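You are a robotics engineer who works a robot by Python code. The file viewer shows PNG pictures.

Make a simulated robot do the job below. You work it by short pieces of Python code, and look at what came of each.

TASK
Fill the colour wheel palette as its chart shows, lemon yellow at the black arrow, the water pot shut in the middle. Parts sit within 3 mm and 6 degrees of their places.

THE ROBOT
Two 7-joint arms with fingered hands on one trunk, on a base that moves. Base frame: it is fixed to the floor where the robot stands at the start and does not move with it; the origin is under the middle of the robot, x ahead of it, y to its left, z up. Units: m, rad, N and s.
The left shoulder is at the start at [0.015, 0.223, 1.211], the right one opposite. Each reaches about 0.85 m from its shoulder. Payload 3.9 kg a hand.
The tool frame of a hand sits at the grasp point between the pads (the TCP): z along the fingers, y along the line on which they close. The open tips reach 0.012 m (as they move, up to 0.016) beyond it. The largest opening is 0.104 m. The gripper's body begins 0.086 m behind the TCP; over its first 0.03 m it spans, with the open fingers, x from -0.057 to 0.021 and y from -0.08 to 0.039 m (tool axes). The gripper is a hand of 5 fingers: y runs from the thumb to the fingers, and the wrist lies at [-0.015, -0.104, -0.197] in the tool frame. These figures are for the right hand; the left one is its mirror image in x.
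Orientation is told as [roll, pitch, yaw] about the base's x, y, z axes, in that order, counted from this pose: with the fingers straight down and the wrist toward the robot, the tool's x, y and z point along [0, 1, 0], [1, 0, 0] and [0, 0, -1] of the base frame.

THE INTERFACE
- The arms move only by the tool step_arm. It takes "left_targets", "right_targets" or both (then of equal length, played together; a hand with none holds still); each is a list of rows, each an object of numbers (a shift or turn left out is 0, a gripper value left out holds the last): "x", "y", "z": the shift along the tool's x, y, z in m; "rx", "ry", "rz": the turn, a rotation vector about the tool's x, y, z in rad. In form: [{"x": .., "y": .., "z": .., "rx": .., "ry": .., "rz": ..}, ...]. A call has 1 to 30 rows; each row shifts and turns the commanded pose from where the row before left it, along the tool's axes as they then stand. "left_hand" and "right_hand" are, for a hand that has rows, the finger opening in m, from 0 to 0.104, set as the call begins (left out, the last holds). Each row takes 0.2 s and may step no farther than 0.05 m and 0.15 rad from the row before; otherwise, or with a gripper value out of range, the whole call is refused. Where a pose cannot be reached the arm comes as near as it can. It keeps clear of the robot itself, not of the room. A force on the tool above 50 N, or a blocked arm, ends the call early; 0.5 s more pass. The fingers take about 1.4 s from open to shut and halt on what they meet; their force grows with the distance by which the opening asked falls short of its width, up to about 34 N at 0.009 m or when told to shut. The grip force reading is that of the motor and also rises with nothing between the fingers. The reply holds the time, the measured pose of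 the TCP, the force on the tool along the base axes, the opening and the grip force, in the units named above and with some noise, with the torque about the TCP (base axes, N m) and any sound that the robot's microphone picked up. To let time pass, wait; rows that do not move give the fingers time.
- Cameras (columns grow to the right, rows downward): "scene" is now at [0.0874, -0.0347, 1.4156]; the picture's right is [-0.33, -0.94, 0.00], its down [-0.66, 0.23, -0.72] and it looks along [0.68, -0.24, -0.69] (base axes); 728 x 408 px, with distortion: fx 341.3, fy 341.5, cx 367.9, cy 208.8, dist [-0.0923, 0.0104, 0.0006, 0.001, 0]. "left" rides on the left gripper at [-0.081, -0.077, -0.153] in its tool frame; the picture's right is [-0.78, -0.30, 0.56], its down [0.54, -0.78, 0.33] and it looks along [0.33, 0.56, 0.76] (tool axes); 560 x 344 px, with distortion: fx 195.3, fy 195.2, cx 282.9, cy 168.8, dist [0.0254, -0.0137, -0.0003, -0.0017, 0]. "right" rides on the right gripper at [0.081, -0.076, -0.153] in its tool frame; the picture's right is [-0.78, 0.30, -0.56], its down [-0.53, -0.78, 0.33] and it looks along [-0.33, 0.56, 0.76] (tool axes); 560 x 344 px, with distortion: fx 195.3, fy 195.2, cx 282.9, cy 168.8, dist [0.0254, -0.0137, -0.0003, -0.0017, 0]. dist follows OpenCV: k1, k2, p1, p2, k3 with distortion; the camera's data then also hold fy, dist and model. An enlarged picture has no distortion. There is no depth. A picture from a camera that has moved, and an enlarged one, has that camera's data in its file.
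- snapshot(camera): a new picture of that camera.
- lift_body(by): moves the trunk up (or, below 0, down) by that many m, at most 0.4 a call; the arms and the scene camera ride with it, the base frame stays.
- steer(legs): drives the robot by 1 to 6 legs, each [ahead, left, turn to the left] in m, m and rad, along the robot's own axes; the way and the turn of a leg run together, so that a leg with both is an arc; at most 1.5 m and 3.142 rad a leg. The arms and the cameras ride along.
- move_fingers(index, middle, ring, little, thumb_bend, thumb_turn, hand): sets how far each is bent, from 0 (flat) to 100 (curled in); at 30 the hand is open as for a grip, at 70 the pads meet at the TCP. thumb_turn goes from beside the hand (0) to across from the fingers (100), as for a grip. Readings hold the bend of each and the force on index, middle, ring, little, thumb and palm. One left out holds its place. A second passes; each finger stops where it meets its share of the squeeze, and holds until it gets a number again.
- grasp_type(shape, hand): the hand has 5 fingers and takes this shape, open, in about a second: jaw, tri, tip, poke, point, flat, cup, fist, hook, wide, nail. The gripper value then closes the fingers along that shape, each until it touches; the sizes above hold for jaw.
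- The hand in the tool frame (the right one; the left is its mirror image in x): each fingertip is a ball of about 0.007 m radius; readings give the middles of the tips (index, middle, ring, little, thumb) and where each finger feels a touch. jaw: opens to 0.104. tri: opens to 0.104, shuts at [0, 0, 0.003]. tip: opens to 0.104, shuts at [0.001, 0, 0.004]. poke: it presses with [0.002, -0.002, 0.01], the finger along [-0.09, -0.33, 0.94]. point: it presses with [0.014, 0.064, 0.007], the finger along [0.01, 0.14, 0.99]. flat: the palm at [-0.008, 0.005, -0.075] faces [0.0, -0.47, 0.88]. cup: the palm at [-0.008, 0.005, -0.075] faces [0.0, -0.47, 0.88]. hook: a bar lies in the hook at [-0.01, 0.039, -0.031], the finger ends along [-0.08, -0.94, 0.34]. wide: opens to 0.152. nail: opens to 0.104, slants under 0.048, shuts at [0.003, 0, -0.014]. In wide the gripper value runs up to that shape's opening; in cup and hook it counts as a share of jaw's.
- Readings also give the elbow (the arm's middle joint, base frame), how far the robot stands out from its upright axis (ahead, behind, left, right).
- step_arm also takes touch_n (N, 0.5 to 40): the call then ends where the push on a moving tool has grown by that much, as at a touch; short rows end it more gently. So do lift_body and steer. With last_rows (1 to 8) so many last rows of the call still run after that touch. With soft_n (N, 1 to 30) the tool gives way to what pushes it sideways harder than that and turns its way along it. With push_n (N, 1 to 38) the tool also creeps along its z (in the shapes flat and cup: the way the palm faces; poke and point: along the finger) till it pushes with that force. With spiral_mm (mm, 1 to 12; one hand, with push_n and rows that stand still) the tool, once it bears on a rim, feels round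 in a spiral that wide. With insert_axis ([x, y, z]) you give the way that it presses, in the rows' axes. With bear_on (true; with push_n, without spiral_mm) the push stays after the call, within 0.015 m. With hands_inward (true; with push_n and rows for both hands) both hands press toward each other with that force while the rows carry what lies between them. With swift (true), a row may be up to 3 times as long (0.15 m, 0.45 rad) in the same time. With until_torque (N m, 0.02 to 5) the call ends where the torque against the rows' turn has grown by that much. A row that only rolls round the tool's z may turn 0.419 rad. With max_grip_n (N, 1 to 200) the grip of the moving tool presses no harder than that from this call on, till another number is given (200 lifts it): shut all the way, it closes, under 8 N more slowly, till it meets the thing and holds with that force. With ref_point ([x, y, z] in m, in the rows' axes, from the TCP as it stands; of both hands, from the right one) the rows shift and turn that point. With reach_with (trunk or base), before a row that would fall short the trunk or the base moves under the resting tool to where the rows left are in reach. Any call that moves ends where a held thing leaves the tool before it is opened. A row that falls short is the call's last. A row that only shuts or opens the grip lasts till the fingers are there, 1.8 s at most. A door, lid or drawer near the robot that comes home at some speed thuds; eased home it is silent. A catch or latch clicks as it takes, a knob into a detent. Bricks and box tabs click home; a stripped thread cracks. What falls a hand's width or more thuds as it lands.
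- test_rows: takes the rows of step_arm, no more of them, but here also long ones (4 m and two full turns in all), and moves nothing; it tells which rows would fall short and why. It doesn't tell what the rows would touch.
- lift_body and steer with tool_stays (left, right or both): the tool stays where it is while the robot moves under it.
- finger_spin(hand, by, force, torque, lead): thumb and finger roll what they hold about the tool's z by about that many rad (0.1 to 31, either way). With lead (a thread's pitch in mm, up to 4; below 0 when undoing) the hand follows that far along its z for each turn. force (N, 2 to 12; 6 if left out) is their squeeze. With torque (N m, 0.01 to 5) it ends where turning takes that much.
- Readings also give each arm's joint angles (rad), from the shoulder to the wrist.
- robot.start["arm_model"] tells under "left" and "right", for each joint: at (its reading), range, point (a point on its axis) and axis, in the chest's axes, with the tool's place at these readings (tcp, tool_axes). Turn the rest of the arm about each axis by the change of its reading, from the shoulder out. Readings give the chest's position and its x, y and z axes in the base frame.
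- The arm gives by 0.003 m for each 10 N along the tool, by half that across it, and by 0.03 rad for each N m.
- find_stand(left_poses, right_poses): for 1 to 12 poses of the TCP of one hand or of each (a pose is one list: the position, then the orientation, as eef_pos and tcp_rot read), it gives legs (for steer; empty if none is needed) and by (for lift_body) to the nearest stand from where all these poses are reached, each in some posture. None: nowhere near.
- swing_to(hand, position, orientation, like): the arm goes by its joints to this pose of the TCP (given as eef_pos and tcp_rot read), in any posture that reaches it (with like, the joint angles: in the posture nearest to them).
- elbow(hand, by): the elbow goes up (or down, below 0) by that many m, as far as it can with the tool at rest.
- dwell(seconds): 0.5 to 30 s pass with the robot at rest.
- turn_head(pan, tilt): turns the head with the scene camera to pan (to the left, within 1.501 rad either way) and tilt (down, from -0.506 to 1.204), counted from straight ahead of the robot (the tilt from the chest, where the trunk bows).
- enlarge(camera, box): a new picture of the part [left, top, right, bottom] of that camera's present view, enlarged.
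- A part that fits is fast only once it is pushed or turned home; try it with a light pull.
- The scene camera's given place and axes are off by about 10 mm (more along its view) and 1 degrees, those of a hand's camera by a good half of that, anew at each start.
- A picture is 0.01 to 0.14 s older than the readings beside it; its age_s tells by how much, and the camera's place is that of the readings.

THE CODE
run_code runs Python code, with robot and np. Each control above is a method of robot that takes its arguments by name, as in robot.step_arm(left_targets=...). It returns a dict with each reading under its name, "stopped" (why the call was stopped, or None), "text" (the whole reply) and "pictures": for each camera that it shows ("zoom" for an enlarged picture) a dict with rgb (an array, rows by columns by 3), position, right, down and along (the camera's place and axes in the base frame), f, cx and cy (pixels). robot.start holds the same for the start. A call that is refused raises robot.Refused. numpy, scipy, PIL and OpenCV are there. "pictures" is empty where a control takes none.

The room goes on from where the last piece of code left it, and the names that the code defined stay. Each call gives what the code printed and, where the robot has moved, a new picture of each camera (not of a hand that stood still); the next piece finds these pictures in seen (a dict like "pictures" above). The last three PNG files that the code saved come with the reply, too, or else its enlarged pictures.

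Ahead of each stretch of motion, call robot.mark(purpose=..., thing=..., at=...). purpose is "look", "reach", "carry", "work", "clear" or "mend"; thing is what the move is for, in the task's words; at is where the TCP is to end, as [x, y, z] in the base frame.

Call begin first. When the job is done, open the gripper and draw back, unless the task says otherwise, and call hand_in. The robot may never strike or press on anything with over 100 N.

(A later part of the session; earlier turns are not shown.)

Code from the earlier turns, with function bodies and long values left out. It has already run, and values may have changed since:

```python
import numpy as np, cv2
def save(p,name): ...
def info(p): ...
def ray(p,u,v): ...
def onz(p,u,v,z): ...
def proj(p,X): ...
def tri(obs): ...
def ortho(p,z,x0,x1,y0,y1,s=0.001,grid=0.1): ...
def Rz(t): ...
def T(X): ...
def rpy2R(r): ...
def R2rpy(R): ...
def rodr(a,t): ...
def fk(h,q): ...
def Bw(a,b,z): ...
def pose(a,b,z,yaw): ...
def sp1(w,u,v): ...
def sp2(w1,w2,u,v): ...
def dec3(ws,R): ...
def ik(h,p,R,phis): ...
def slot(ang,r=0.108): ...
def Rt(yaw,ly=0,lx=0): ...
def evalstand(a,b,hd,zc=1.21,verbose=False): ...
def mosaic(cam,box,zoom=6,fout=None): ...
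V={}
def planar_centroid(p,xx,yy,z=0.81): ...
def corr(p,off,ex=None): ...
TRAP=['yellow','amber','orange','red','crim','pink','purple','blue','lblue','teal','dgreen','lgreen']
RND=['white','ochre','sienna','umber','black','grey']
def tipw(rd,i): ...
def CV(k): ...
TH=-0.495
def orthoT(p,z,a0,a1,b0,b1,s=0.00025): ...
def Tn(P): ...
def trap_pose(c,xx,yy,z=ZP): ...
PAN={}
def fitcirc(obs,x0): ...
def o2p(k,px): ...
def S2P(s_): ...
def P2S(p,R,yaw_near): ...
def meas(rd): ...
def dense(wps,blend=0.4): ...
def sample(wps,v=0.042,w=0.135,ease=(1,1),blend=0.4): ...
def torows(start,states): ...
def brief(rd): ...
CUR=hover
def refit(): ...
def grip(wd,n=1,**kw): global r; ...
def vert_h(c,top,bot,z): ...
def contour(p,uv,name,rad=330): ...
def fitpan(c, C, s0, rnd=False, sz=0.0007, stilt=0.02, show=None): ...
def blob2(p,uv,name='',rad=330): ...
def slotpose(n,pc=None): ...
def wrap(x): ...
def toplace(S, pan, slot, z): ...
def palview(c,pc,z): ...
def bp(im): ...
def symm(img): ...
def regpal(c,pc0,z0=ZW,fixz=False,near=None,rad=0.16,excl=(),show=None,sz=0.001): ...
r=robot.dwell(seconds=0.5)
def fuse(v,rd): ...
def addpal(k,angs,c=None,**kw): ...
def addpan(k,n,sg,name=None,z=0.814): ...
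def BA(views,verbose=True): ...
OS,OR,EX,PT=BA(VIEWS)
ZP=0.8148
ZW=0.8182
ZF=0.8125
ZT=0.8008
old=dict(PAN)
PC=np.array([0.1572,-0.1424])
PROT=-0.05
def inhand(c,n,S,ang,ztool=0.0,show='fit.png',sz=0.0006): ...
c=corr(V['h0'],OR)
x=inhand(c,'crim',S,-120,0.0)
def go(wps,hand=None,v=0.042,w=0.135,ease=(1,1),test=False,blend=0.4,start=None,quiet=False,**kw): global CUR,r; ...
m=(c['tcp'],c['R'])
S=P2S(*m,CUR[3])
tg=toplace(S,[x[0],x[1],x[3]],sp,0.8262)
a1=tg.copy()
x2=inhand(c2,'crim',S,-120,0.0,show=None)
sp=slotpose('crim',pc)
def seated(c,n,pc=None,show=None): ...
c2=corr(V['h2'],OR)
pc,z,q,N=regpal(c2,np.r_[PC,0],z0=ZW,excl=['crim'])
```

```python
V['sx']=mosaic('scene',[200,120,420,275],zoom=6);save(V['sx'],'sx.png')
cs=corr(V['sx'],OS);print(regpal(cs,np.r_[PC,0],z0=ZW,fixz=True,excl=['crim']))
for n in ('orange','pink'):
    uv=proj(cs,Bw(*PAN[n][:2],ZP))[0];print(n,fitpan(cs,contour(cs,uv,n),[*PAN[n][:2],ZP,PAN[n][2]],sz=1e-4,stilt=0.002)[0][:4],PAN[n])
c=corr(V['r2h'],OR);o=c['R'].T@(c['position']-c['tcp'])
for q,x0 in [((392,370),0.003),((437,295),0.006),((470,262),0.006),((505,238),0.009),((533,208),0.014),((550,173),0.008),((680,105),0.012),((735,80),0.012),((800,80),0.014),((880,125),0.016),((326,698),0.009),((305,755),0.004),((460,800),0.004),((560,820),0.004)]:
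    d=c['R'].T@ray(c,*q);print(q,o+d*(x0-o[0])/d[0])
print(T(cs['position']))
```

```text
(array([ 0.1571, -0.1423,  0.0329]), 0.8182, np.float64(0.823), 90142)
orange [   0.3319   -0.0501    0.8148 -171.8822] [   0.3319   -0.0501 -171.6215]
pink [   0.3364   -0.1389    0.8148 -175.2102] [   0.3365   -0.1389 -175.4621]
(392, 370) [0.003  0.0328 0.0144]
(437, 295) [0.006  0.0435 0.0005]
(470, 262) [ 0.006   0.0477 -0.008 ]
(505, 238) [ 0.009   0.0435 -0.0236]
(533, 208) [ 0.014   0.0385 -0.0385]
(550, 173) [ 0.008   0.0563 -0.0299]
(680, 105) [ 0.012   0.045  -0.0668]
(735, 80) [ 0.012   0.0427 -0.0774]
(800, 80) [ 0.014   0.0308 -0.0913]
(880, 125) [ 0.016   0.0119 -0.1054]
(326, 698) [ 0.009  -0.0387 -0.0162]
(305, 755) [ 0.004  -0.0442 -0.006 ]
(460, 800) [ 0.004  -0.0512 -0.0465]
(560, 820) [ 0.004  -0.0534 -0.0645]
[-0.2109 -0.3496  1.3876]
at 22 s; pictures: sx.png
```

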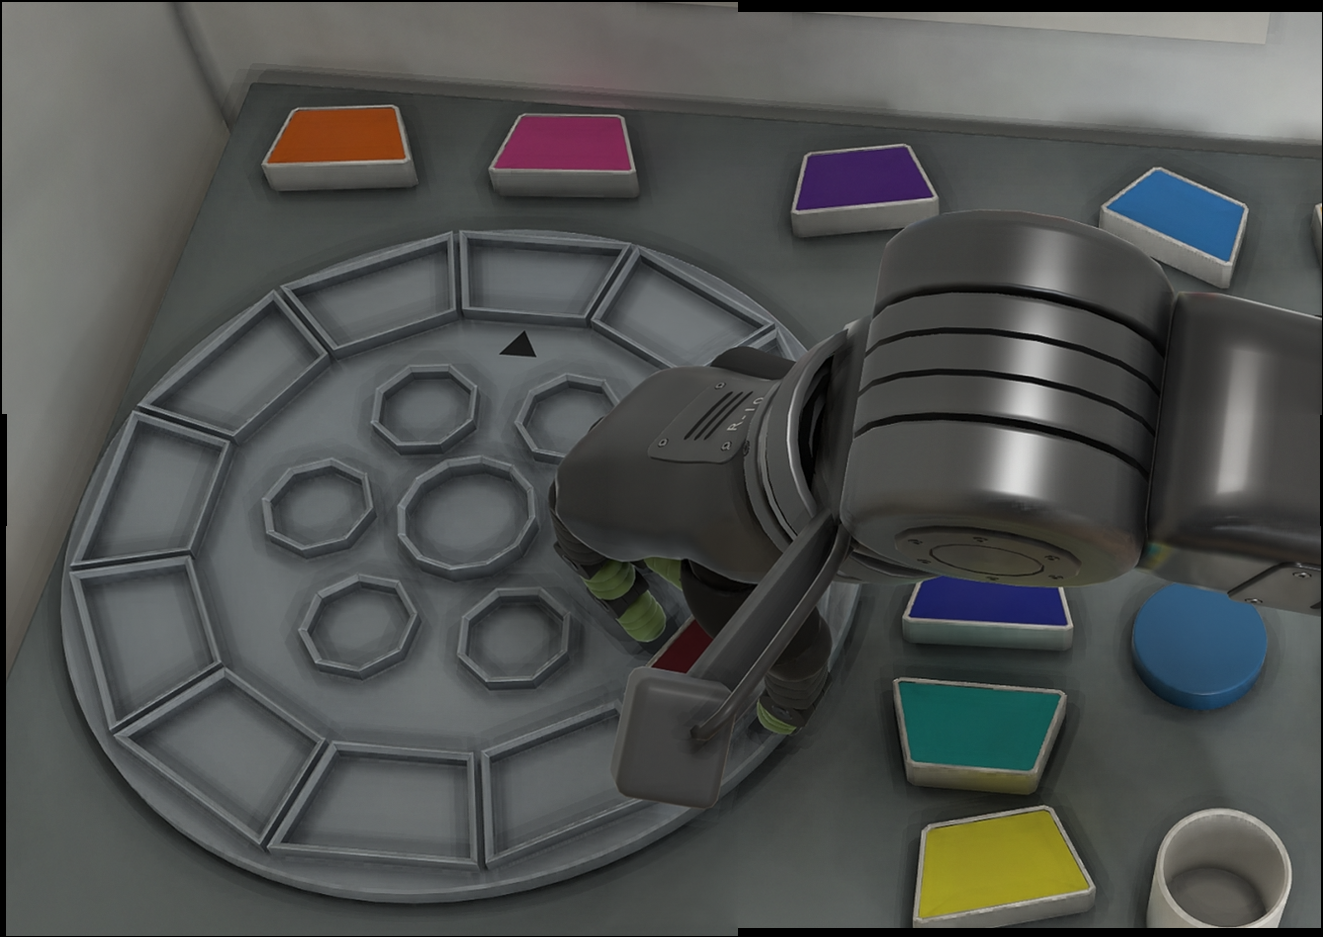

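```python
HS=[(0,0.029,0.004,.007),(0.002,0.039,-0.011,.008),(0.004,0.044,-0.033,.0095),(0.010,0.028,-0.075,.014),(-0.011,0.028,-0.075,.013),(-0.028,0.026,-0.078,.013),(-0.045,0.022,-0.085,.013),
(-0.011,0.015,-0.030,.009),(-0.027,0.012,-0.036,.009),(-0.042,0.01,-0.048,.009),(0,-0.029,0.003,.008),(0,-0.035,-0.015,.01),(0,-0.04,-0.045,.012),(0,-0.04,-0.08,.02),
(0.004,-0.005,-0.1,.02),(-0.038,-0.005,-0.1,.02),(-0.036,-0.035,-0.118,.022),(-0.015,-0.06,-0.14,.04),(-0.015,-0.104,-0.197,.055),(0.085,-0.083,-0.163,.023)]
HS=np.array(HS);HN=['itip','dip','pip','mcp','k2','k3','k4','p2','p3','p4','ttip','tip2','tmcp','tbase','palm1','palm2','palm3','flange','wrist','cam']
def boxd(P,lo,hi): return np.linalg.norm(np.maximum(np.maximum(np.array(lo)-P,P-np.array(hi)),0),axis=1)
def envd(P):
    return np.stack([0.381-P[:,0],0.024-P[:,1],boxd(P,[0.273,-1.2,0.935],[0.39,-0.542,0.95]),np.where(P[:,2]>0.95,np.hypot(np.maximum(0.276+(P[:,2]-0.95)*0.36-P[:,0],0)*0.94,np.maximum(P[:,1]+0.562,0)),1)],1)
def clear(S,extra=0.0):
    H=HS.copy();H[:3,1]+=extra*np.array([1,.7,.4]);H[10:13,1]-=extra*np.array([1,.8,.5])
    P=S[:3]+H[:,:3]@Rt(*S[3:6]).T;D=envd(P)-H[:,3:4];i,j=np.unravel_index(D.argmin(),D.shape)
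    low=(P[:,2]-H[:,3]-S[2]);low[[0,1,10,11]]=1
    return D.min(),HN[i]+'/'+['back','left','shelf','card'][j],low.min()
def chestT(rd=None):
    rd=rd or r;return T(rd['chest position']),Rz(-TH)@np.array(rd['chest axes']).T
def ikS(S,ph=np.radians(np.arange(10,141,10)),neg=True):
    pc,Rc=chestT();return [o for o in ik('right',Rc.T@(S[:3]-pc),Rc.T@Rt(*S[3:6]),ph) if (o[1][5]<0 or not neg)]
def reach(S):
    so=ikS(S);return max([o[2] for o in so],default=-1)
for n in TRAP:
    if n=='crim': continue
    sp=slotpose(n);d=wrap(sp[2]-PAN[n][2])
    for nm,off in (('A',0),('B',180),('C1',-90),('C2',90)):
        y=(PAN[n][2]+off+90)%360-90;out=[]
        for ly in (0,10,-10,20,-20,30,-30,40,-40):
            G=np.r_[PAN[n][:2],ZP,y,ly,0];Pp=np.r_[sp[:2],0.828,y+d,ly,0];ex=0.009 if nm[0]=='C' else 0
            c1,c2=clear(G,ex),clear(Pp,ex);out.append((min(c1[0],c2[0],0.015)-abs(ly)*1e-5,ly,c1,c2,G,Pp))
        b=max(out,key=lambda o:o[0])
        if b[0]>-0.012: print(n,nm,'yaw',round(y),'->',round((y+d+90)%360-90),'ly',b[1],[(round(c_[0]*1e3),c_[1]) for c_ in b[2:4]],'reach',round(reach(b[4]),2),round(reach(b[5]),2))
```

```text
yellow A yaw 196 -> 0 ly 0 [(173, 'cam/shelf'), (58, 'cam/left')] reach 0.6 0.65
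yellow C1 yaw 106 -> 270 ly 0 [(169, 'wrist/shelf'), (7, 'wrist/left')] reach 0.24 0.27
yellow C2 yaw -74 -> 90 ly 0 [(206, 'wrist/left'), (46, 'wrist/back')] reach 0.37 1.14
amber A yaw -3 -> -30 ly 0 [(12, 'pip/back'), (81, 'pip/back')] reach 0.58 0.48
amber C1 yaw 267 -> 240 ly 30 [(46, 'cam/back'), (20, 'wrist/left')] reach 0.25 0.25
amber C2 yaw 87 -> 60 ly -40 [(6, 'flange/shelf'), (102, 'itip/back')] reach 0.62 0.67
orange B yaw 8 -> 120 ly 10 [(-4, 'pip/back'), (21, 'wrist/back')] reach 0.85 0.86
orange C1 yaw 98 -> 210 ly -10 [(-2, 'wrist/back'), (15, 'wrist/back')] reach 0.68 0.37
red A yaw 11 -> 270 ly 0 [(195, 'k4/shelf'), (115, 'wrist/left')] reach -1 0.08
red B yaw 191 -> 90 ly 0 [(117, 'cam/shelf'), (154, 'wrist/back')] reach 0.35 0.53
red C1 yaw -79 -> 180 ly 0 [(206, 'cam/shelf'), (65, 'wrist/back')] reach 0.1 0.65
red C2 yaw 101 -> 0 ly 0 [(154, 'wrist/shelf'), (166, 'cam/left')] reach 0.21 0.41
pink B yaw 5 -> 30 ly -20 [(-8, 'pip/back'), (121, 'cam/left')] reach 0.63 0.34
pink C1 yaw 95 -> 120 ly -30 [(24, 'p4/back'), (177, 'dip/left')] reach 1.12 0.29
pink C2 yaw -85 -> -60 ly 40 [(15, 'wrist/left'), (144, 'wrist/left')] reach 0.25 0.21
purple B yaw 13 -> 0 ly -20 [(3, 'pip/back'), (8, 'cam/left')] reach 0.63 0.34
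purple C1 yaw 103 -> 90 ly -20 [(22, 'p4/back'), (109, 'pip/left')] reach 1.03 0.39
purple C2 yaw -77 -> 270 ly 20 [(24, 'cam/back'), (7, 'wrist/left')] reach 0.12 0.35
blue A yaw 182 -> 150 ly 0 [(75, 'wrist/back'), (49, 'k4/left')] reach 0.66 0.93
blue B yaw 2 -> -30 ly 20 [(176, 'k4/shelf'), (27, 'cam/left')] reach 0.2 0.08
blue C1 yaw 92 -> 60 ly 0 [(115, 'wrist/shelf'), (60, 'pip/left')] reach 0.46 0.6
blue C2 yaw -88 -> 240 ly -40 [(43, 'cam/back'), (25, 'wrist/left')] reach 0.27 0.07
lblue B yaw -26 -> -60 ly 40 [(16, 'pip/back'), (-3, 'wrist/left')] reach 0.58 0.24
lblue C1 yaw 64 -> 30 ly 0 [(-6, 'k4/back'), (18, 'cam/left')] reach 0.88 0.65
teal A yaw 0 -> 90 ly 0 [(225, 'k4/shelf'), (5, 'pip/left')] reach 0.17 0.97
teal C1 yaw 270 -> 0 ly 30 [(187, 'wrist/left'), (43, 'cam/left')] reach 0.24 0.67
teal C2 yaw 90 -> 180 ly -10 [(184, 'wrist/shelf'), (16, 'k4/left')] reach 0.2 0.46
dgreen A yaw 248 -> 60 ly 0 [(110, 'cam/shelf'), (23, 'pip/left')] reach 0.34 0.99
dgreen C1 yaw 158 -> -30 ly 30 [(60, 'wrist/back'), (15, 'cam/left')] reach 0.53 0.44
dgreen C2 yaw -22 -> 150 ly -10 [(131, 'k3/shelf'), (23, 'k4/left')] reach 0.14 0.76
lgreen A yaw 173 -> 30 ly 20 [(15, 'wrist/back'), (63, 'k4/back')] reach 0.44 0.98
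lgreen B yaw -7 -> 210 ly 0 [(59, 'k4/shelf'), (-7, 'wrist/left')] reach 0.22 -1
lgreen C1 yaw 83 -> -60 ly 10 [(3, 'wrist/card'), (-10, 'cam/left')] reach 0.67 0.31
lgreen C2 yaw 263 -> 120 ly -10 [(39, 'cam/back'), (40, 'wrist/back')] reach 0.01 1.06
at 22 s; pictures: none, as the robot has not moved
```

```python
def handpic(box=(205,135,335,275),zoom=6,name='h.png'):
    v=fuse(mosaic('right',list(box),zoom=zoom),r)
    if name: save(v,name)
    return corr(v,OR)
def fl(x): return [float(v) for v in x]
def pathclear(st,extra=0):
    cs=[clear(s_,extra) for s_ in st];b=min(cs,key=lambda c_:c_[0]);return round(b[0]*1e3),b[1]
def look_pan(n,show='fit.png'):
    c=handpic(name=None);t=T(c['tcp']);R=Rz(-TH)@c['R']
    uv=proj(c,Bw(*(np.r_[PAN[n][:2],ZP]+R[:,0]*np.array([1,1,0])*(0.008 if n in TRAP else 0.002))))[0]
    x,rms,N=fitpan(c,contour(c,uv,n),[*PAN[n][:2],ZP,PAN[n][2]],rnd=n in RND,sz=0.0003,stilt=0.004,show=show)
    print(n,'seen',x[:4],'vs map',((x[:2]-PAN[n][:2])*1e3).round(1),'edge',round(x[6]*1e3,2),'rms',round(rms*1e3,2),N,'tcp',t);return c,x
def gyaw(n,off,near): return near+wrap(PAN[n][2]+off-near)
def approach(n,G,zup=0.872,via=(),hand=0.042,dz=0.025,test=True):
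    S=P2S(*meas(r),CUR[3]);up=S.copy();up[2]=max(zup,S[2]);ov=G.copy();ov[2]=zup;hv=G.copy();hv[2]+=dz
    wps=[up]+list(via)+[ov,hv]
    st=go(wps,test=True);print('clear',pathclear(st))
    if test: return
    robot.mark(purpose='reach',thing=NAME[n],at=fl(Bw(*G[:3])));go(wps,hand=hand)
NAME=dict(yellow='lemon yellow pan',amber='amber pan',orange='orange pan',red='red pan',crim='crimson pan',pink='magenta pan',purple='violet pan',blue='dark blue pan',lblue='light blue pan',teal='turquoise pan',dgreen='dark green pan',lgreen='light green pan',white='white round pan',ochre='ochre round pan',sienna='sienna round pan',umber='umber round pan',black='black round pan',grey='grey round pan',pot='water pot',lid='lid of the water pot')
G=np.r_[PAN['red'][:2],ZP,gyaw('red',180,190),0,0];print(G)
approach('red',G,zup=0.88,test=True)
```

```text
[  0.038   -0.4871   0.8148 191.2199   0.       0.    ]
21 every row is in reach
clear (124, 'cam/shelf')
at 22 s; pictures: scene
```

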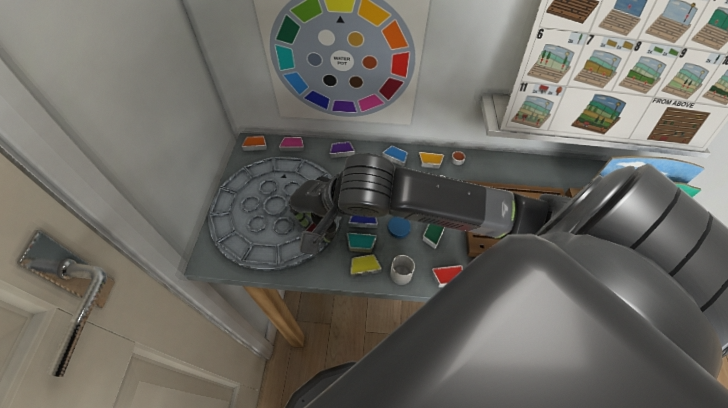

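```python
approach('red',G,zup=0.88,test=False)
c,x=look_pan('red')
```

```text
21 every row is in reach
clear (124, 'cam/shelf')
t 27.0 stop None S [  0.0377  -0.4851   0.8396 191.4827  -0.1146   0.1146] F [0.0, 0.3, -0.6] w 0.0423 gf 0.0 ff [0.1, 0.0, 0.0, 0.1, 0.0, 0.1] 
  q [-0.129, 1.442, -0.452, 2.224, 1.712, -1.401, -1.97] elb [ 0.1136 -0.7272  1.1585] tips [-0.0001, 0.0282, 0.0042] [0.0003, -0.0287, 0.0027]
   ["right joints allow a turn about the tool's z of: [2.094, -1.571]"]
red seen [ 0.0394 -0.489   0.8149 10.9284] vs map [ 1.4 -1.9] edge 0.27 rms 0.05 547 tcp [ 0.0388 -0.4856  0.8402]
at 27 s; pictures: scene, right, fit.png
```

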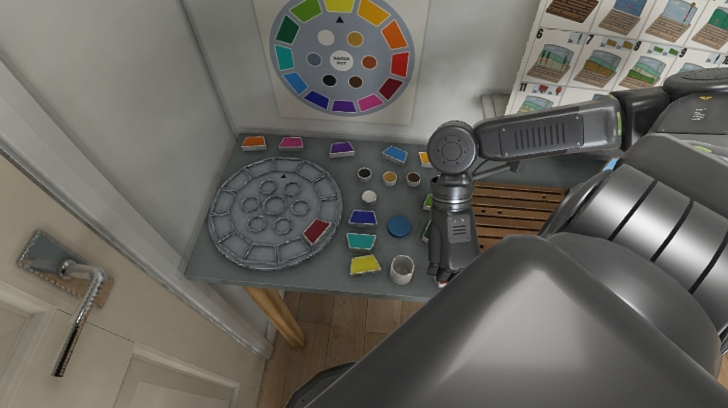

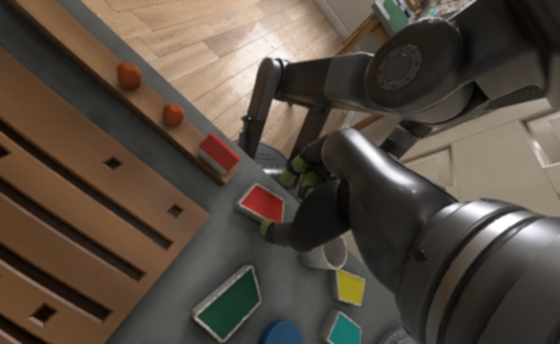

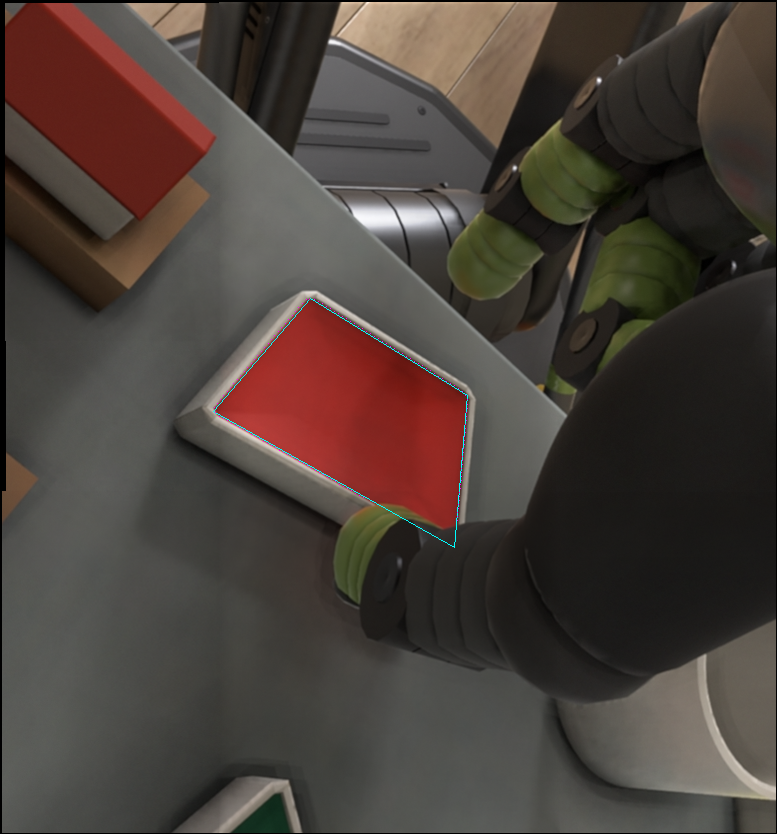

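```python
BEL=None
def go(wps,hand=None,v=0.042,w=0.135,ease=(1,1),test=False,blend=0.4,**kw):
    global r,CUR,BEL
    m=meas(r)
    if BEL is not None: m=(Bw(*BEL),m[1])
    s0=P2S(*m,CUR[3]);st=sample([s0]+list(wps),v,w,ease,blend);rows=torows(m,st)
    if test:
        print(len(rows),robot.test_rows(right_targets=rows[:30])['text'].split('\n')[0]);return st
    assert len(rows)<=30,len(rows)
    if hand is not None: kw['right_hand']=hand
    r=robot.step_arm(right_targets=rows,**kw);CUR=np.array(wps[-1],float);BEL=CUR[:3].copy();Sm=P2S(*meas(r),CUR[3])
    if r['stopped']: BEL[2]=Sm[2]
    if np.linalg.norm(BEL-Sm[:3])>0.005: print('!! far from belief',BEL,Sm[:3]);BEL=Sm[:3].copy()
    brief(r);return st
def brief(rd):
    print('t',rd['time_s'],'stop',(rd['stopped'] or '')[:70],'S',P2S(*meas(rd),CUR[3]),'F',rd['right_ft_force'],'w',rd['right_grip_width'],'ff',rd['right_finger forces'],'\n  q',rd['right_joint angles'],'elb',T(rd['right_elbow']),'touch',rd.get('right_touch'))
    ex=[l for l in rd['text'].split('\n') if not l.startswith(('left_','right_','time_s','trunk','robot x','stands','chest','head','right joints','stopped'))]
    if ex: print('  ',ex)
def Snow():
    S=P2S(*meas(r),CUR[3])
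    if BEL is not None: S[:3]=BEL
    return S
def descend_grip(n,c,x,G,off=(0,0),dz=0.0):
    # the picture gives the hand's place against the pan
    global BEL,INH
    t=T(c['tcp']);BEL=np.r_[t[:2]-(x[:2]-PAN[n][:2]),(t[2]+BEL[2])/2 if BEL is not None else t[2]]
    G=G.copy()
    if n in TRAP: G[3]+=wrap(x[3]-PAN[n][2]);PAN[n][2]=x[3]
    a1=G.copy();a1[2]=G[2]+0.016
    go([a1,G],v=0.008,touch_n=3)
    if r['stopped']: print('STOPPED');return None
    grip(0.0,max_grip_n=6);return G
def carry(n,G,zup=0.872,via=(),hov=0.015,test=False,d=None,extra=0):
    sp=slotpose(n);P=toplace(G,PAN[n],sp,G[2]+ZF-ZT) if d is None else np.r_[sp[:2]+Rz(np.radians(d))[:2,:2]@(G[:2]-PAN[n][:2]),G[2]+ZF-ZT,G[3]+d,G[4:6]]
    if n in TRAP and d is None and not -100<P[3]<262: P[3]-=360*np.sign(P[3]-90)
    up=G.copy();up[2]=zup;ov=P.copy();ov[2]=max(zup,P[2]+hov+0.02);hv=P.copy();hv[2]+=hov
    wps=[up]+list(via)+[ov,hv];st=go(wps,test=True);print('clear',pathclear(st,extra),'place',P,clear(P,extra))
    if test: return P
    robot.mark(purpose='carry',thing=NAME[n],at=fl(Bw(*P[:3])));go(wps);return P
DONE=['crim']
def look_place(n,P,ztool=0.0):
    c=handpic(name=None);cw=handpic((120,0,345,344),3,name='h.png')
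    pc,z,q,N=regpal(cw,np.r_[PC,PROT],z0=ZW,excl=DONE+[n]);print('palette',pc,round(z,4),q,N)
    x=inhand(c,n,None,slotpose(n)[2],ztool);sp=slotpose(n,pc);print('offset mm',((sp[:2]-x[:2])*1e3).round(1),'deg',round(wrap(sp[2]-x[3]),2))
    return c,x,pc,z
G=descend_grip('red',c,x,G)
if G is not None:
    P=carry('red',G,zup=0.882)
    c,x,pc,z=look_place('red',P)
```

```text
t 28.8 stop  S [  0.0391  -0.4898   0.8146 190.9668  -0.1146  -0.    ] F [0.1, 0.4, -0.1] w 0.0423 ff [0.0, 0.1, 0.0, 0.1, 0.1, 0.0] 
  q [-0.145, 1.389, -0.485, 2.168, 1.653, -1.388, -2.0] elb [ 0.1094 -0.7251  1.1401] touch None
t 30.4 stop  S [  0.0391  -0.49     0.8141 190.9669  -0.1146   0.0573] F [0.7, 0.2, -0.8] w 0.0294 ff [5.3, 0.1, 0.0, 0.0, 5.3, 0.0] 
  q [-0.147, 1.389, -0.485, 2.168, 1.653, -1.386, -2.002] elb [ 0.1094 -0.7251  1.1401] touch [[0.0001, 0.0152, 0.0043], None, None, None, [0.0003, -0.0169, 0.0035]]
18 every row is in reach
clear (120, 'cam/shelf') place [ 0.1571 -0.2503  0.8265 89.95    0.      0.    ] (np.float64(0.15398492332235458), 'wrist/back', np.float64(0.02100000000000002))
t 34.4 stop  S [ 0.159  -0.2541  0.8394 89.8401 -0.0573  0.2865] F [-0.3, 0.9, -0.7] w 0.0295 ff [5.2, 0.1, 0.0, 0.0, 5.2, 0.0] 
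  q [0.248, 0.991, -0.499, 2.011, 1.08, -0.995, -0.183] elb [ 0.1088 -0.6531  1.0337] touch [[0.0001, 0.0157, 0.0043], None, None, None, [0.0003, -0.0166, 0.0033]]
palette [ 0.1567 -0.1434 -0.0663] 0.8171 0.735 59862
pan [  0.1611  -0.2538   0.8395 -89.9203] tilt [-0.005 -0.034] edge 0.5 rms 0.05 424 in tool mm [-1.6  0.5 -0.3]
offset mm [-4.5  2.5] deg -0.15
at 34 s; pictures: scene, right, h.png, fit.png
```

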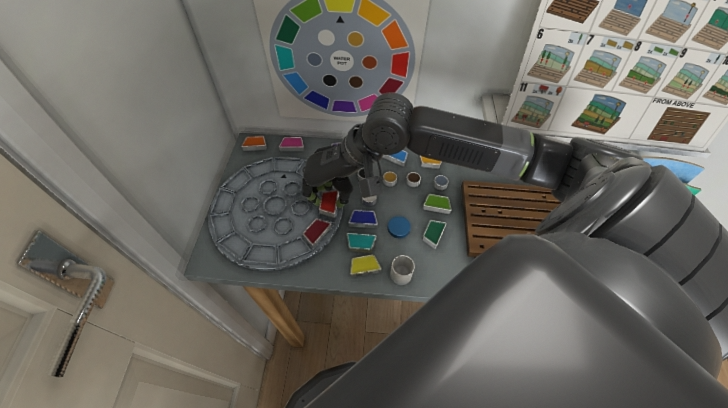

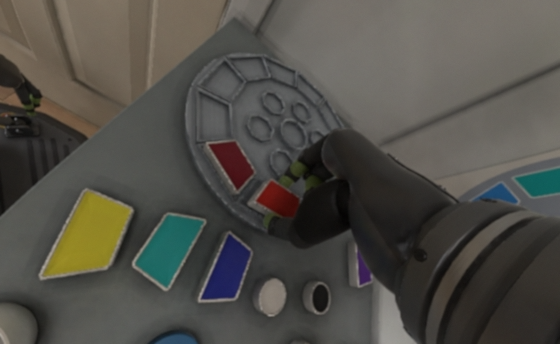

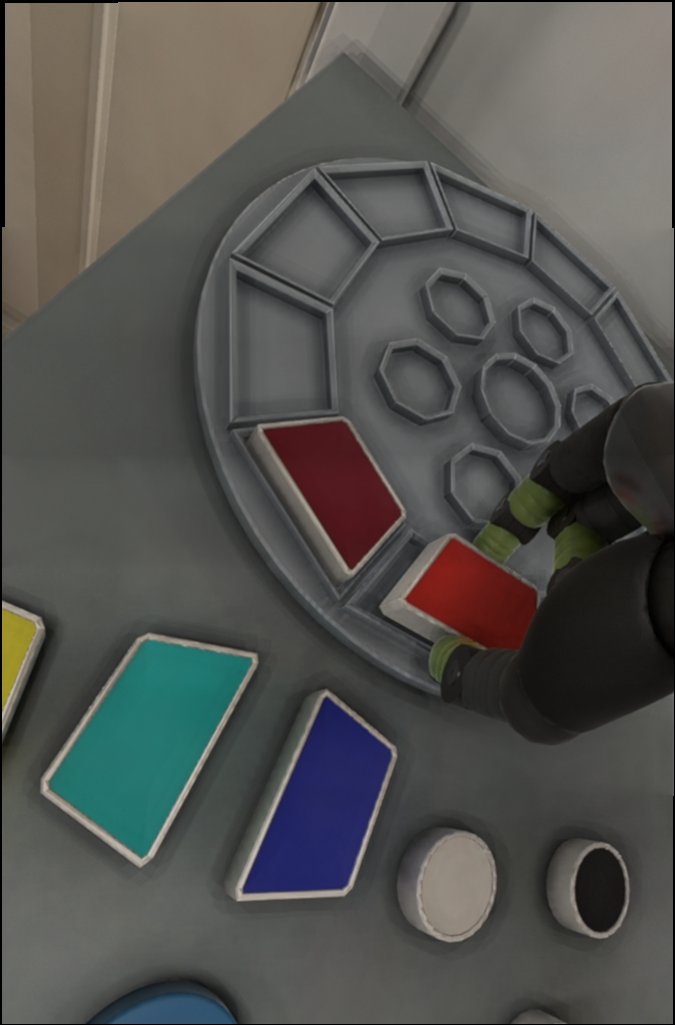

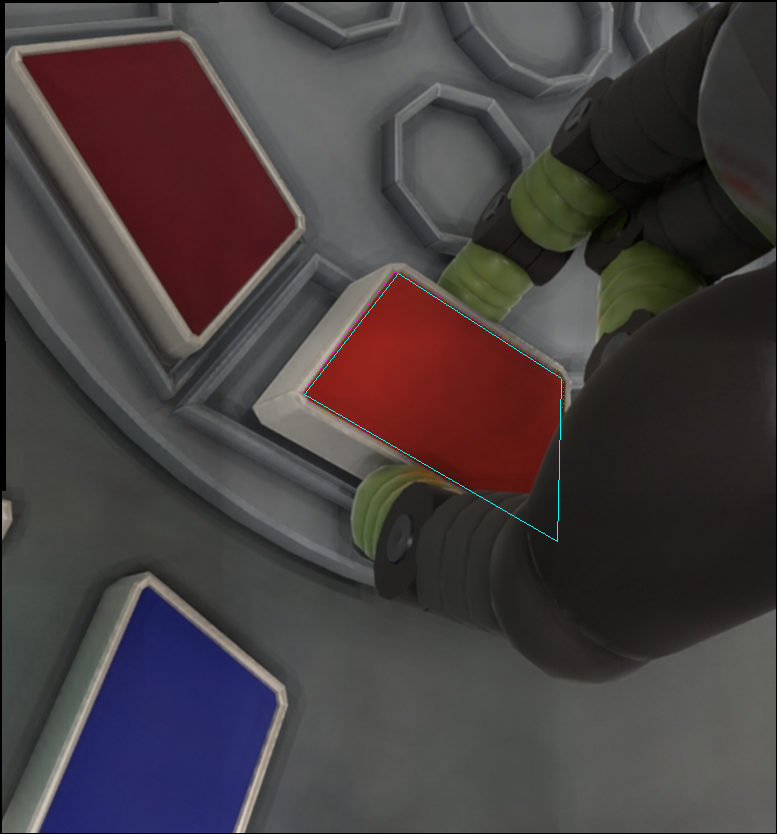

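```python
def inhand(c,n,S,ang,ztool=0.0,show='fit.png',sz=0.0006,ycen=None,sy=0.00035,seed=None):
    R=Rz(-TH)@c['R'];t=T(c['tcp']);uv=proj(c,Bw(*(t+R@np.array(seed or [0.008 if n in TRAP else 0.004,0.002,0])+np.array([0,0,-ztool]))))[0]
    C=contour(c,uv,n);x,rms,N=fitpan(c,C,[t[0],t[1],t[2]-ztool,ang],rnd=n in RND,sz=0.0002,stilt=0.04,show=show)
    if ycen is None:
        tp=r['right_fingertips'];ycen=(tp[0][1]+tp[4][1])/2+0.0004
    d=x[:3]-T(c['position']);d/=-d[2];dy=(R.T@d)[1];y0=(R.T@(x[:3]-t))[1]
    k=(dy*(ycen-y0)/sy**2)/(dy*dy/sy**2+1/0.0013**2);x[:3]+=k*d
    print('pan',x[:4],'tilt',x[4:6].round(3),'edge',round(x[6]*1e3,2),'rms',round(rms*1e3,2),N,'in tool mm',(R.T@(x[:3]-t)*1e3).round(1),'ycen',round(ycen*1e3,1),'k',round(k*1e3,1))
    return x
print(r['right_fingertips'])
c,x,pc,z=look_place('red',P)
V['sx']=mosaic('scene',[280,120,400,235],zoom=6);save(V['sx'],'sx.png');cs=corr(V['sx'],OS)
seated(cs,'crim')
uv=proj(cs,Bw(*x[:3]))[0];uv[1]+=30;print(fitpan(cs,contour(cs,uv,'red'),[*x[:2],x[2]+ZW-z,-90],sz=1e-4,stilt=0.02))
print(proj(cs,[tipw(r,0),tipw(r,4)]))
```

```text
[[-0.0005, 0.02, 0.0041], [-0.0088, -0.0028, -0.0581], [-0.0248, -0.0048, -0.0653], [-0.0373, -0.0061, -0.0709], [0.0002, -0.0223, 0.0036]]
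palette [ 0.1567 -0.1435 -0.065 ] 0.8171 0.732 58923
pan [  0.1601  -0.2547   0.8413 -89.9006] tilt [-0.005 -0.037] edge 0.55 rms 0.05 410 in tool mm [-0.6 -0.5 -2.1] ycen -0.8 k -2.1
offset mm [-3.5  3.4] deg -0.16
crim radial/tang mm [ 0.1 -0.2] deg -0.1 z 0.8265 tilt [0.018 0.005] edge 0.2 rms 0.08 235
(array([  0.1601,  -0.2531,   0.8424, -89.5449,  -0.0029,  -0.0051,   0.0002]), np.float64(9.394225537430432e-05), 250)
[[241.4935 498.7224]
 [368.7182 509.3956]]
at 34 s; pictures: h.png, fit.png, sx.png
```

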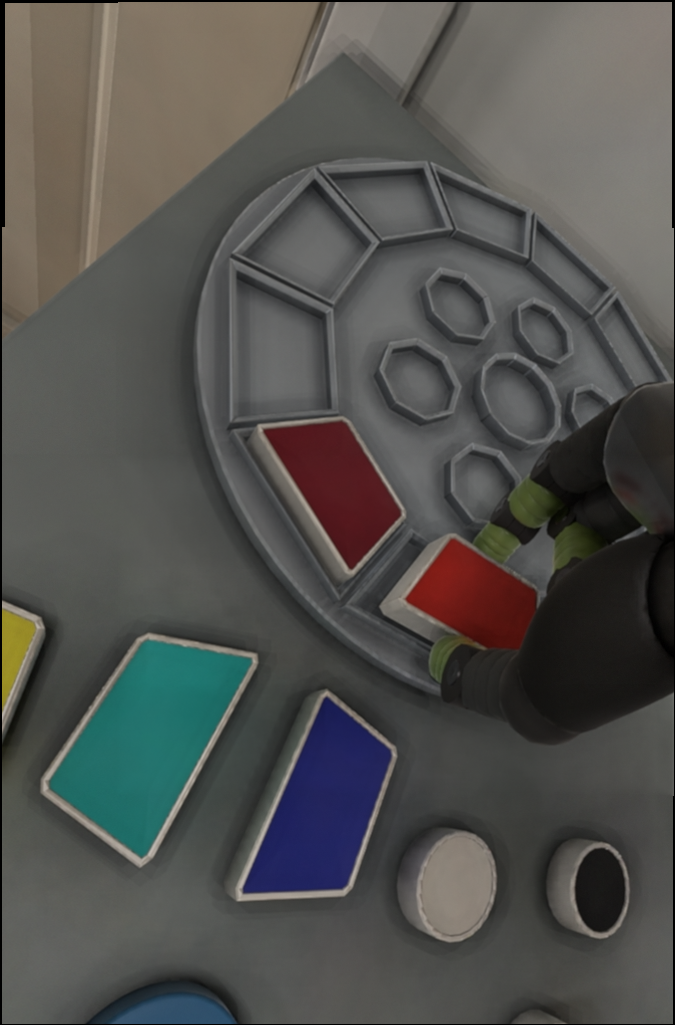

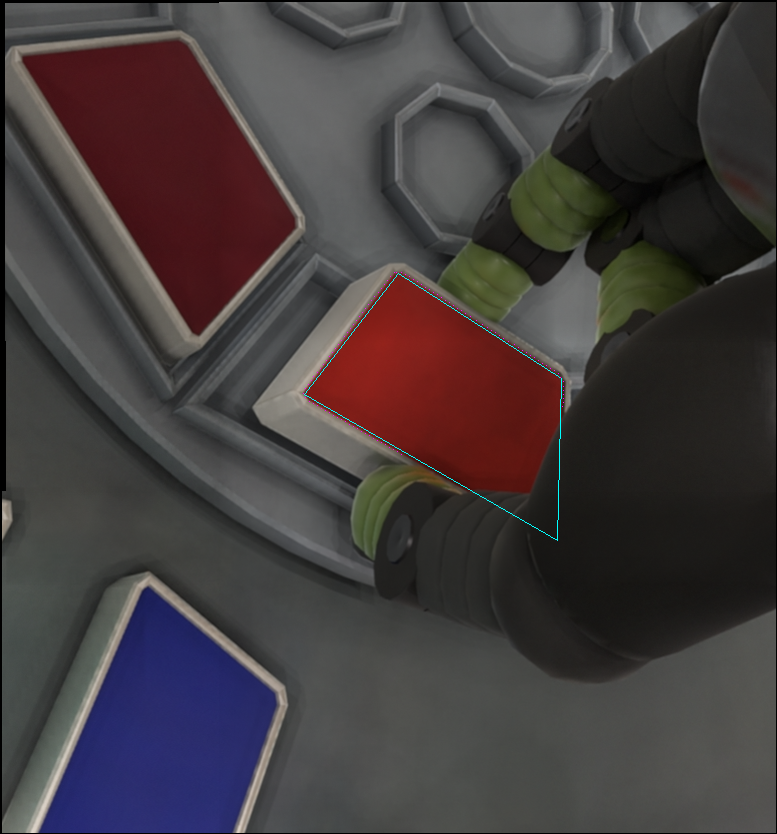

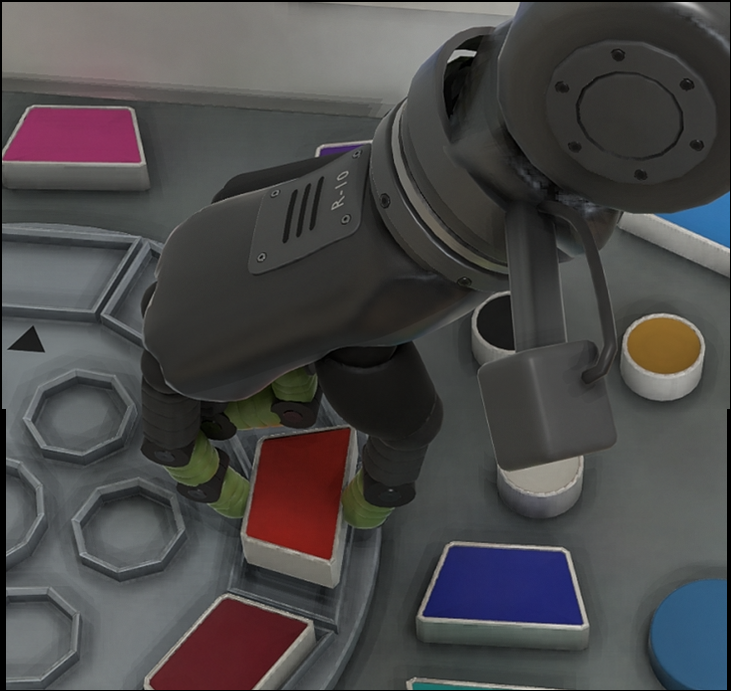

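```python
tcp_true=c['tcp']+Rz(TH)@np.r_[PC-pc[:2],ZW-z];o=c['R'].T@(cs['position']-tcp_true)
for nm,q,x0 in [('itip',(232,497),0),('ttip',(368,507),0),('pipdorsal',(142,445),0.008),('pipdorsal',(142,445),0.014),('pipcap',(162,455),0.014),('dipcap',(196,492),0.010),('dipdorsal',(178,488),0.006),('prox',(142,375),0.008),('knuckle',(143,325),0.008),('k',(143,300),-0.011),('midpip',(201,430),-0.006)]:
    d=c['R'].T@ray(cs,*q);print(nm,o+d*(x0-o[0])/d[0])
def lower_release(n,c,x,pc,z,adj=(0,0),hand=0.042,rot=True):
    global BEL
    t=T(c['tcp']);sp=slotpose(n,pc);S=P2S(c['tcp'],c['R'],CUR[3])
    tg=toplace(S,[x[0],x[1],x[3] if n in TRAP and rot else sp[2]],sp,0)
    tg[2]=t[2]+(z-ZW+ZF+0.014-x[2])+0.0003;tg[:2]+=adj
    sh=np.r_[PC-pc[:2],ZW-z];BEL=t+sh;tg[:3]+=sh
    a1=tg.copy();a1[2]=tg[2]+0.009
    go([a1,tg],v=0.005,touch_n=2);print('short of seat mm',round((P2S(*meas(r),CUR[3])[2]+sh[2]-tg[2])*1e3,1))
    return tg
def release(n,hand=0.042):
    robot.mark(purpose='clear',thing=NAME[n],at=fl(Bw(BEL[0],BEL[1],0.87)));grip(hand)
    c=handpic();cw=handpic((120,0,345,344),3,name=None);pc,z,q,N=regpal(cw,np.r_[PC,PROT],z0=ZW,excl=DONE+[n]);print('palette',pc,round(z,4),q,N)
    c['position']=c['position']+np.array([0,0,ZW-z]);seated(c,n,pc);DONE.append(n)
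tg=lower_release('red',c,x,pc,z,adj=(0.0002,-0.0003))
if P2S(*meas(r),CUR[3])[2]-tg[2]<0.0045: release('red')
```

```text
itip [0.     0.0224 0.0051]
ttip [ 0.     -0.0227  0.0048]
pipdorsal [ 0.008   0.0453 -0.0322]
pipdorsal [ 0.014   0.0429 -0.0407]
pipcap [ 0.014   0.0373 -0.0362]
dipcap [ 0.01    0.0306 -0.0112]
dipdorsal [ 0.006   0.0377 -0.0067]
prox [ 0.008   0.0399 -0.0683]
knuckle [ 0.008   0.0361 -0.0921]
k [-0.011   0.0415 -0.0801]
midpip [-0.006   0.0303 -0.023 ]
t 36.2 stop stopped in row 6 (right hand): the force on the tool changed by as muc S [ 0.1549 -0.2499  0.8269 90.0126 -0.2292  0.2292] F [0.6, -0.9, 2.5] w 0.0288 ff [4.9, 0.1, 0.0, 0.0, 5.6, 0.0] 
  q [0.241, 0.967, -0.517, 1.991, 1.051, -0.979, -0.19] elb [ 0.1046 -0.6503  1.0279] touch [[0.0001, 0.0149, 0.0041], None, None, None, [0.0008, -0.0172, 0.0026]]
short of seat mm 3.3
t 37.7 stop  S [ 0.1545 -0.2495  0.8268 90.0126 -0.2292  0.2292] F [-0.4, 0.4, 1.2] w 0.0428 ff [0.1, 0.1, 0.0, 0.0, 0.0, 0.1] 
  q [0.241, 0.967, -0.517, 1.991, 1.051, -0.977, -0.19] elb [ 0.1046 -0.6503  1.0279] touch None
palette [ 0.1553 -0.1428 -0.0239] 0.8175 0.759 53630
red radial/tang mm [-0.3  0.4] deg -0.2 z 0.8267 tilt [ 0.009 -0.021] edge 0.42 rms 0.04 512
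at 38 s; pictures: scene, right, h.png
```

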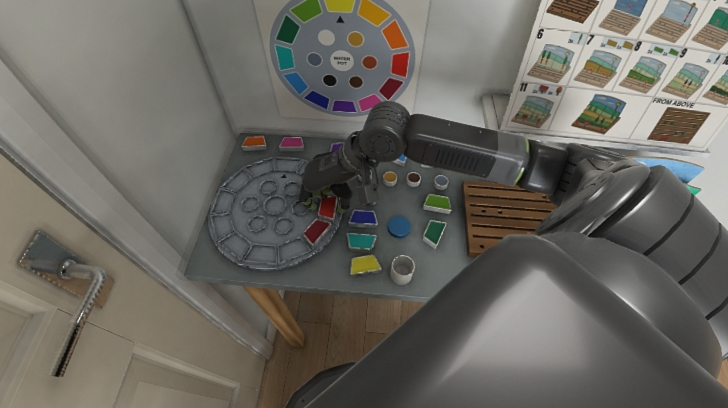

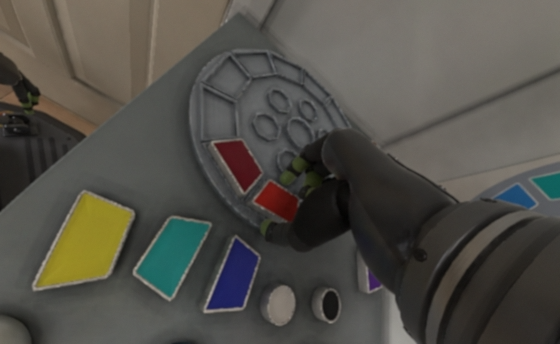

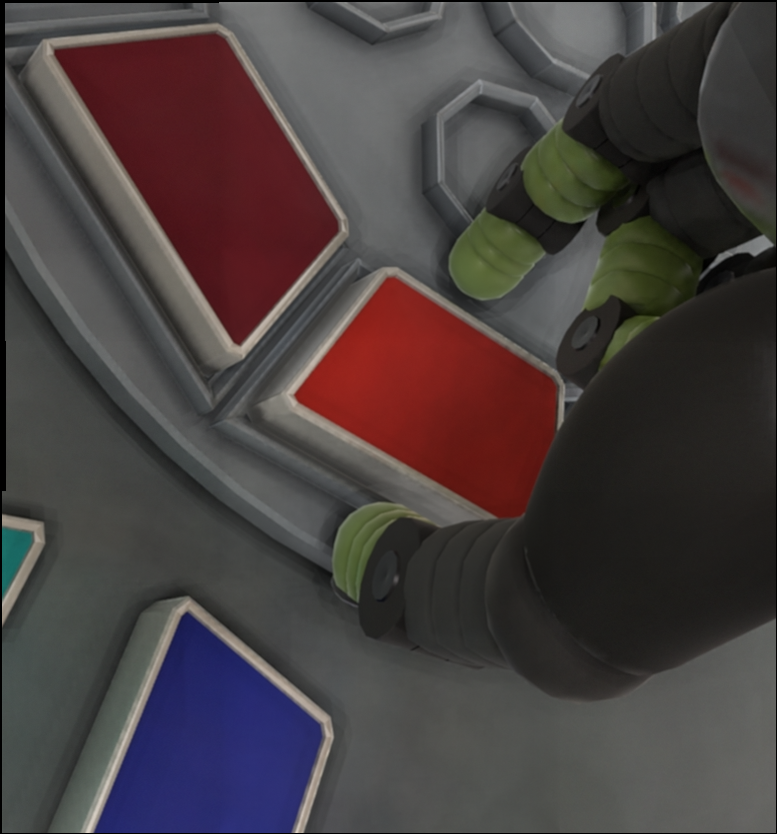

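```python
HS[1]=(0.002,0.036,-0.011,.008);HS[2]=(0.004,0.0395,-0.033,.0095)
n='lblue';sp=slotpose(n);d=wrap(sp[2]-PAN[n][2]);res_=[]
for dev in (0,4,8):
  for ly in (-5,-8,-11,-14):
    for sh in (0.001,0.004):
        u=np.array([np.cos(np.radians(PAN[n][2])),np.sin(np.radians(PAN[n][2]))])
        G=np.r_[PAN[n][:2]+sh*u,ZP,PAN[n][2]-90+dev,ly,0];P=toplace(G,PAN[n],sp,0.827)
        c1,c2=clear(G,0.009),clear(P,0.009);print(dev,ly,sh,round(c1[0]*1e3),c1[1],round(c2[0]*1e3),c2[1],round(reach(G),2),round(reach(P),2))
# left wall from the latest close views
for k in ('h0',):
    c=corr(V[k],OR);print(T(c['position']))
```

```text
0 -5 0.001 2 k4/back 5 cam/left 0.81 0.63
0 -5 0.004 5 k4/back 2 cam/left 0.8 0.63
0 -8 0.001 6 k4/back -2 cam/left 0.78 0.59
0 -8 0.004 9 k4/back -5 cam/left 0.77 0.59
0 -11 0.001 10 k4/back -9 cam/left 0.75 0.55
0 -11 0.004 13 k4/back -11 cam/left 0.74 0.55
0 -14 0.001 15 k4/back -15 cam/left 0.72 0.51
0 -14 0.004 17 k4/back -18 cam/left 0.71 0.51
4 -5 0.001 2 k4/back 13 cam/left 0.84 0.65
4 -5 0.004 5 k4/back 11 cam/left 0.83 0.65
4 -8 0.001 7 k4/back 7 cam/left 0.8 0.63
4 -8 0.004 9 k4/back 4 cam/left 0.79 0.63
4 -11 0.001 11 k4/back 0 cam/left 0.77 0.59
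4 -11 0.004 14 k4/back -2 cam/left 0.76 0.59
4 -14 0.001 15 k4/back -6 cam/left 0.74 0.55
4 -14 0.004 18 k4/back -8 cam/left 0.73 0.55
8 -5 0.001 3 k4/back 22 cam/left 0.87 0.65
8 -5 0.004 5 k4/back 20 cam/left 0.86 0.65
8 -8 0.001 7 k4/back 16 cam/left 0.83 0.65
8 -8 0.004 10 k4/back 13 cam/left 0.82 0.65
8 -11 0.001 12 k4/back 10 cam/left 0.79 0.62
8 -11 0.004 14 k4/back 7 cam/left 0.78 0.62
8 -14 0.001 16 k4/back 4 cam/left 0.76 0.58
8 -14 0.004 19 k4/back 1 cam/left 0.75 0.58
[-0.0061 -0.2664  1.0037]
at 38 s; pictures: none, as the robot has not moved
```

```python
n='lblue';u=np.array([np.cos(np.radians(PAN[n][2])),np.sin(np.radians(PAN[n][2]))])
G=np.r_[PAN[n][:2]+0.0025*u,ZP,PAN[n][2]-90+8,-9,0]
approach(n,G,zup=0.866,hand=0.060,test=False)
c,x=look_pan(n)
V['sx']=mosaic('scene',[330,70,450,200],zoom=6);save(V['sx'],'sx.png')
```

```text
9 every row is in reach
clear (10, 'k4/back')
t 40.0 stop  S [ 0.3207 -0.3826  0.8412 71.4389 -8.8235 -0.058 ] F [-0.4, -0.4, 0.7] w 0.058 ff [0.1, 0.0, 0.0, 0.1, 0.1, 0.0] 
  q [-0.031, 1.314, -0.278, 1.77, 1.237, -0.653, -0.244] elb [ 0.1111 -0.7163  1.119 ] touch None
lblue seen [  0.3234  -0.3827   0.8149 154.0407] vs map [-0.3 -0.5] edge 0.17 rms 0.06 637 tcp [ 0.3201 -0.3821  0.8408]
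at 40 s; pictures: scene, right, fit.png, sx.png
```

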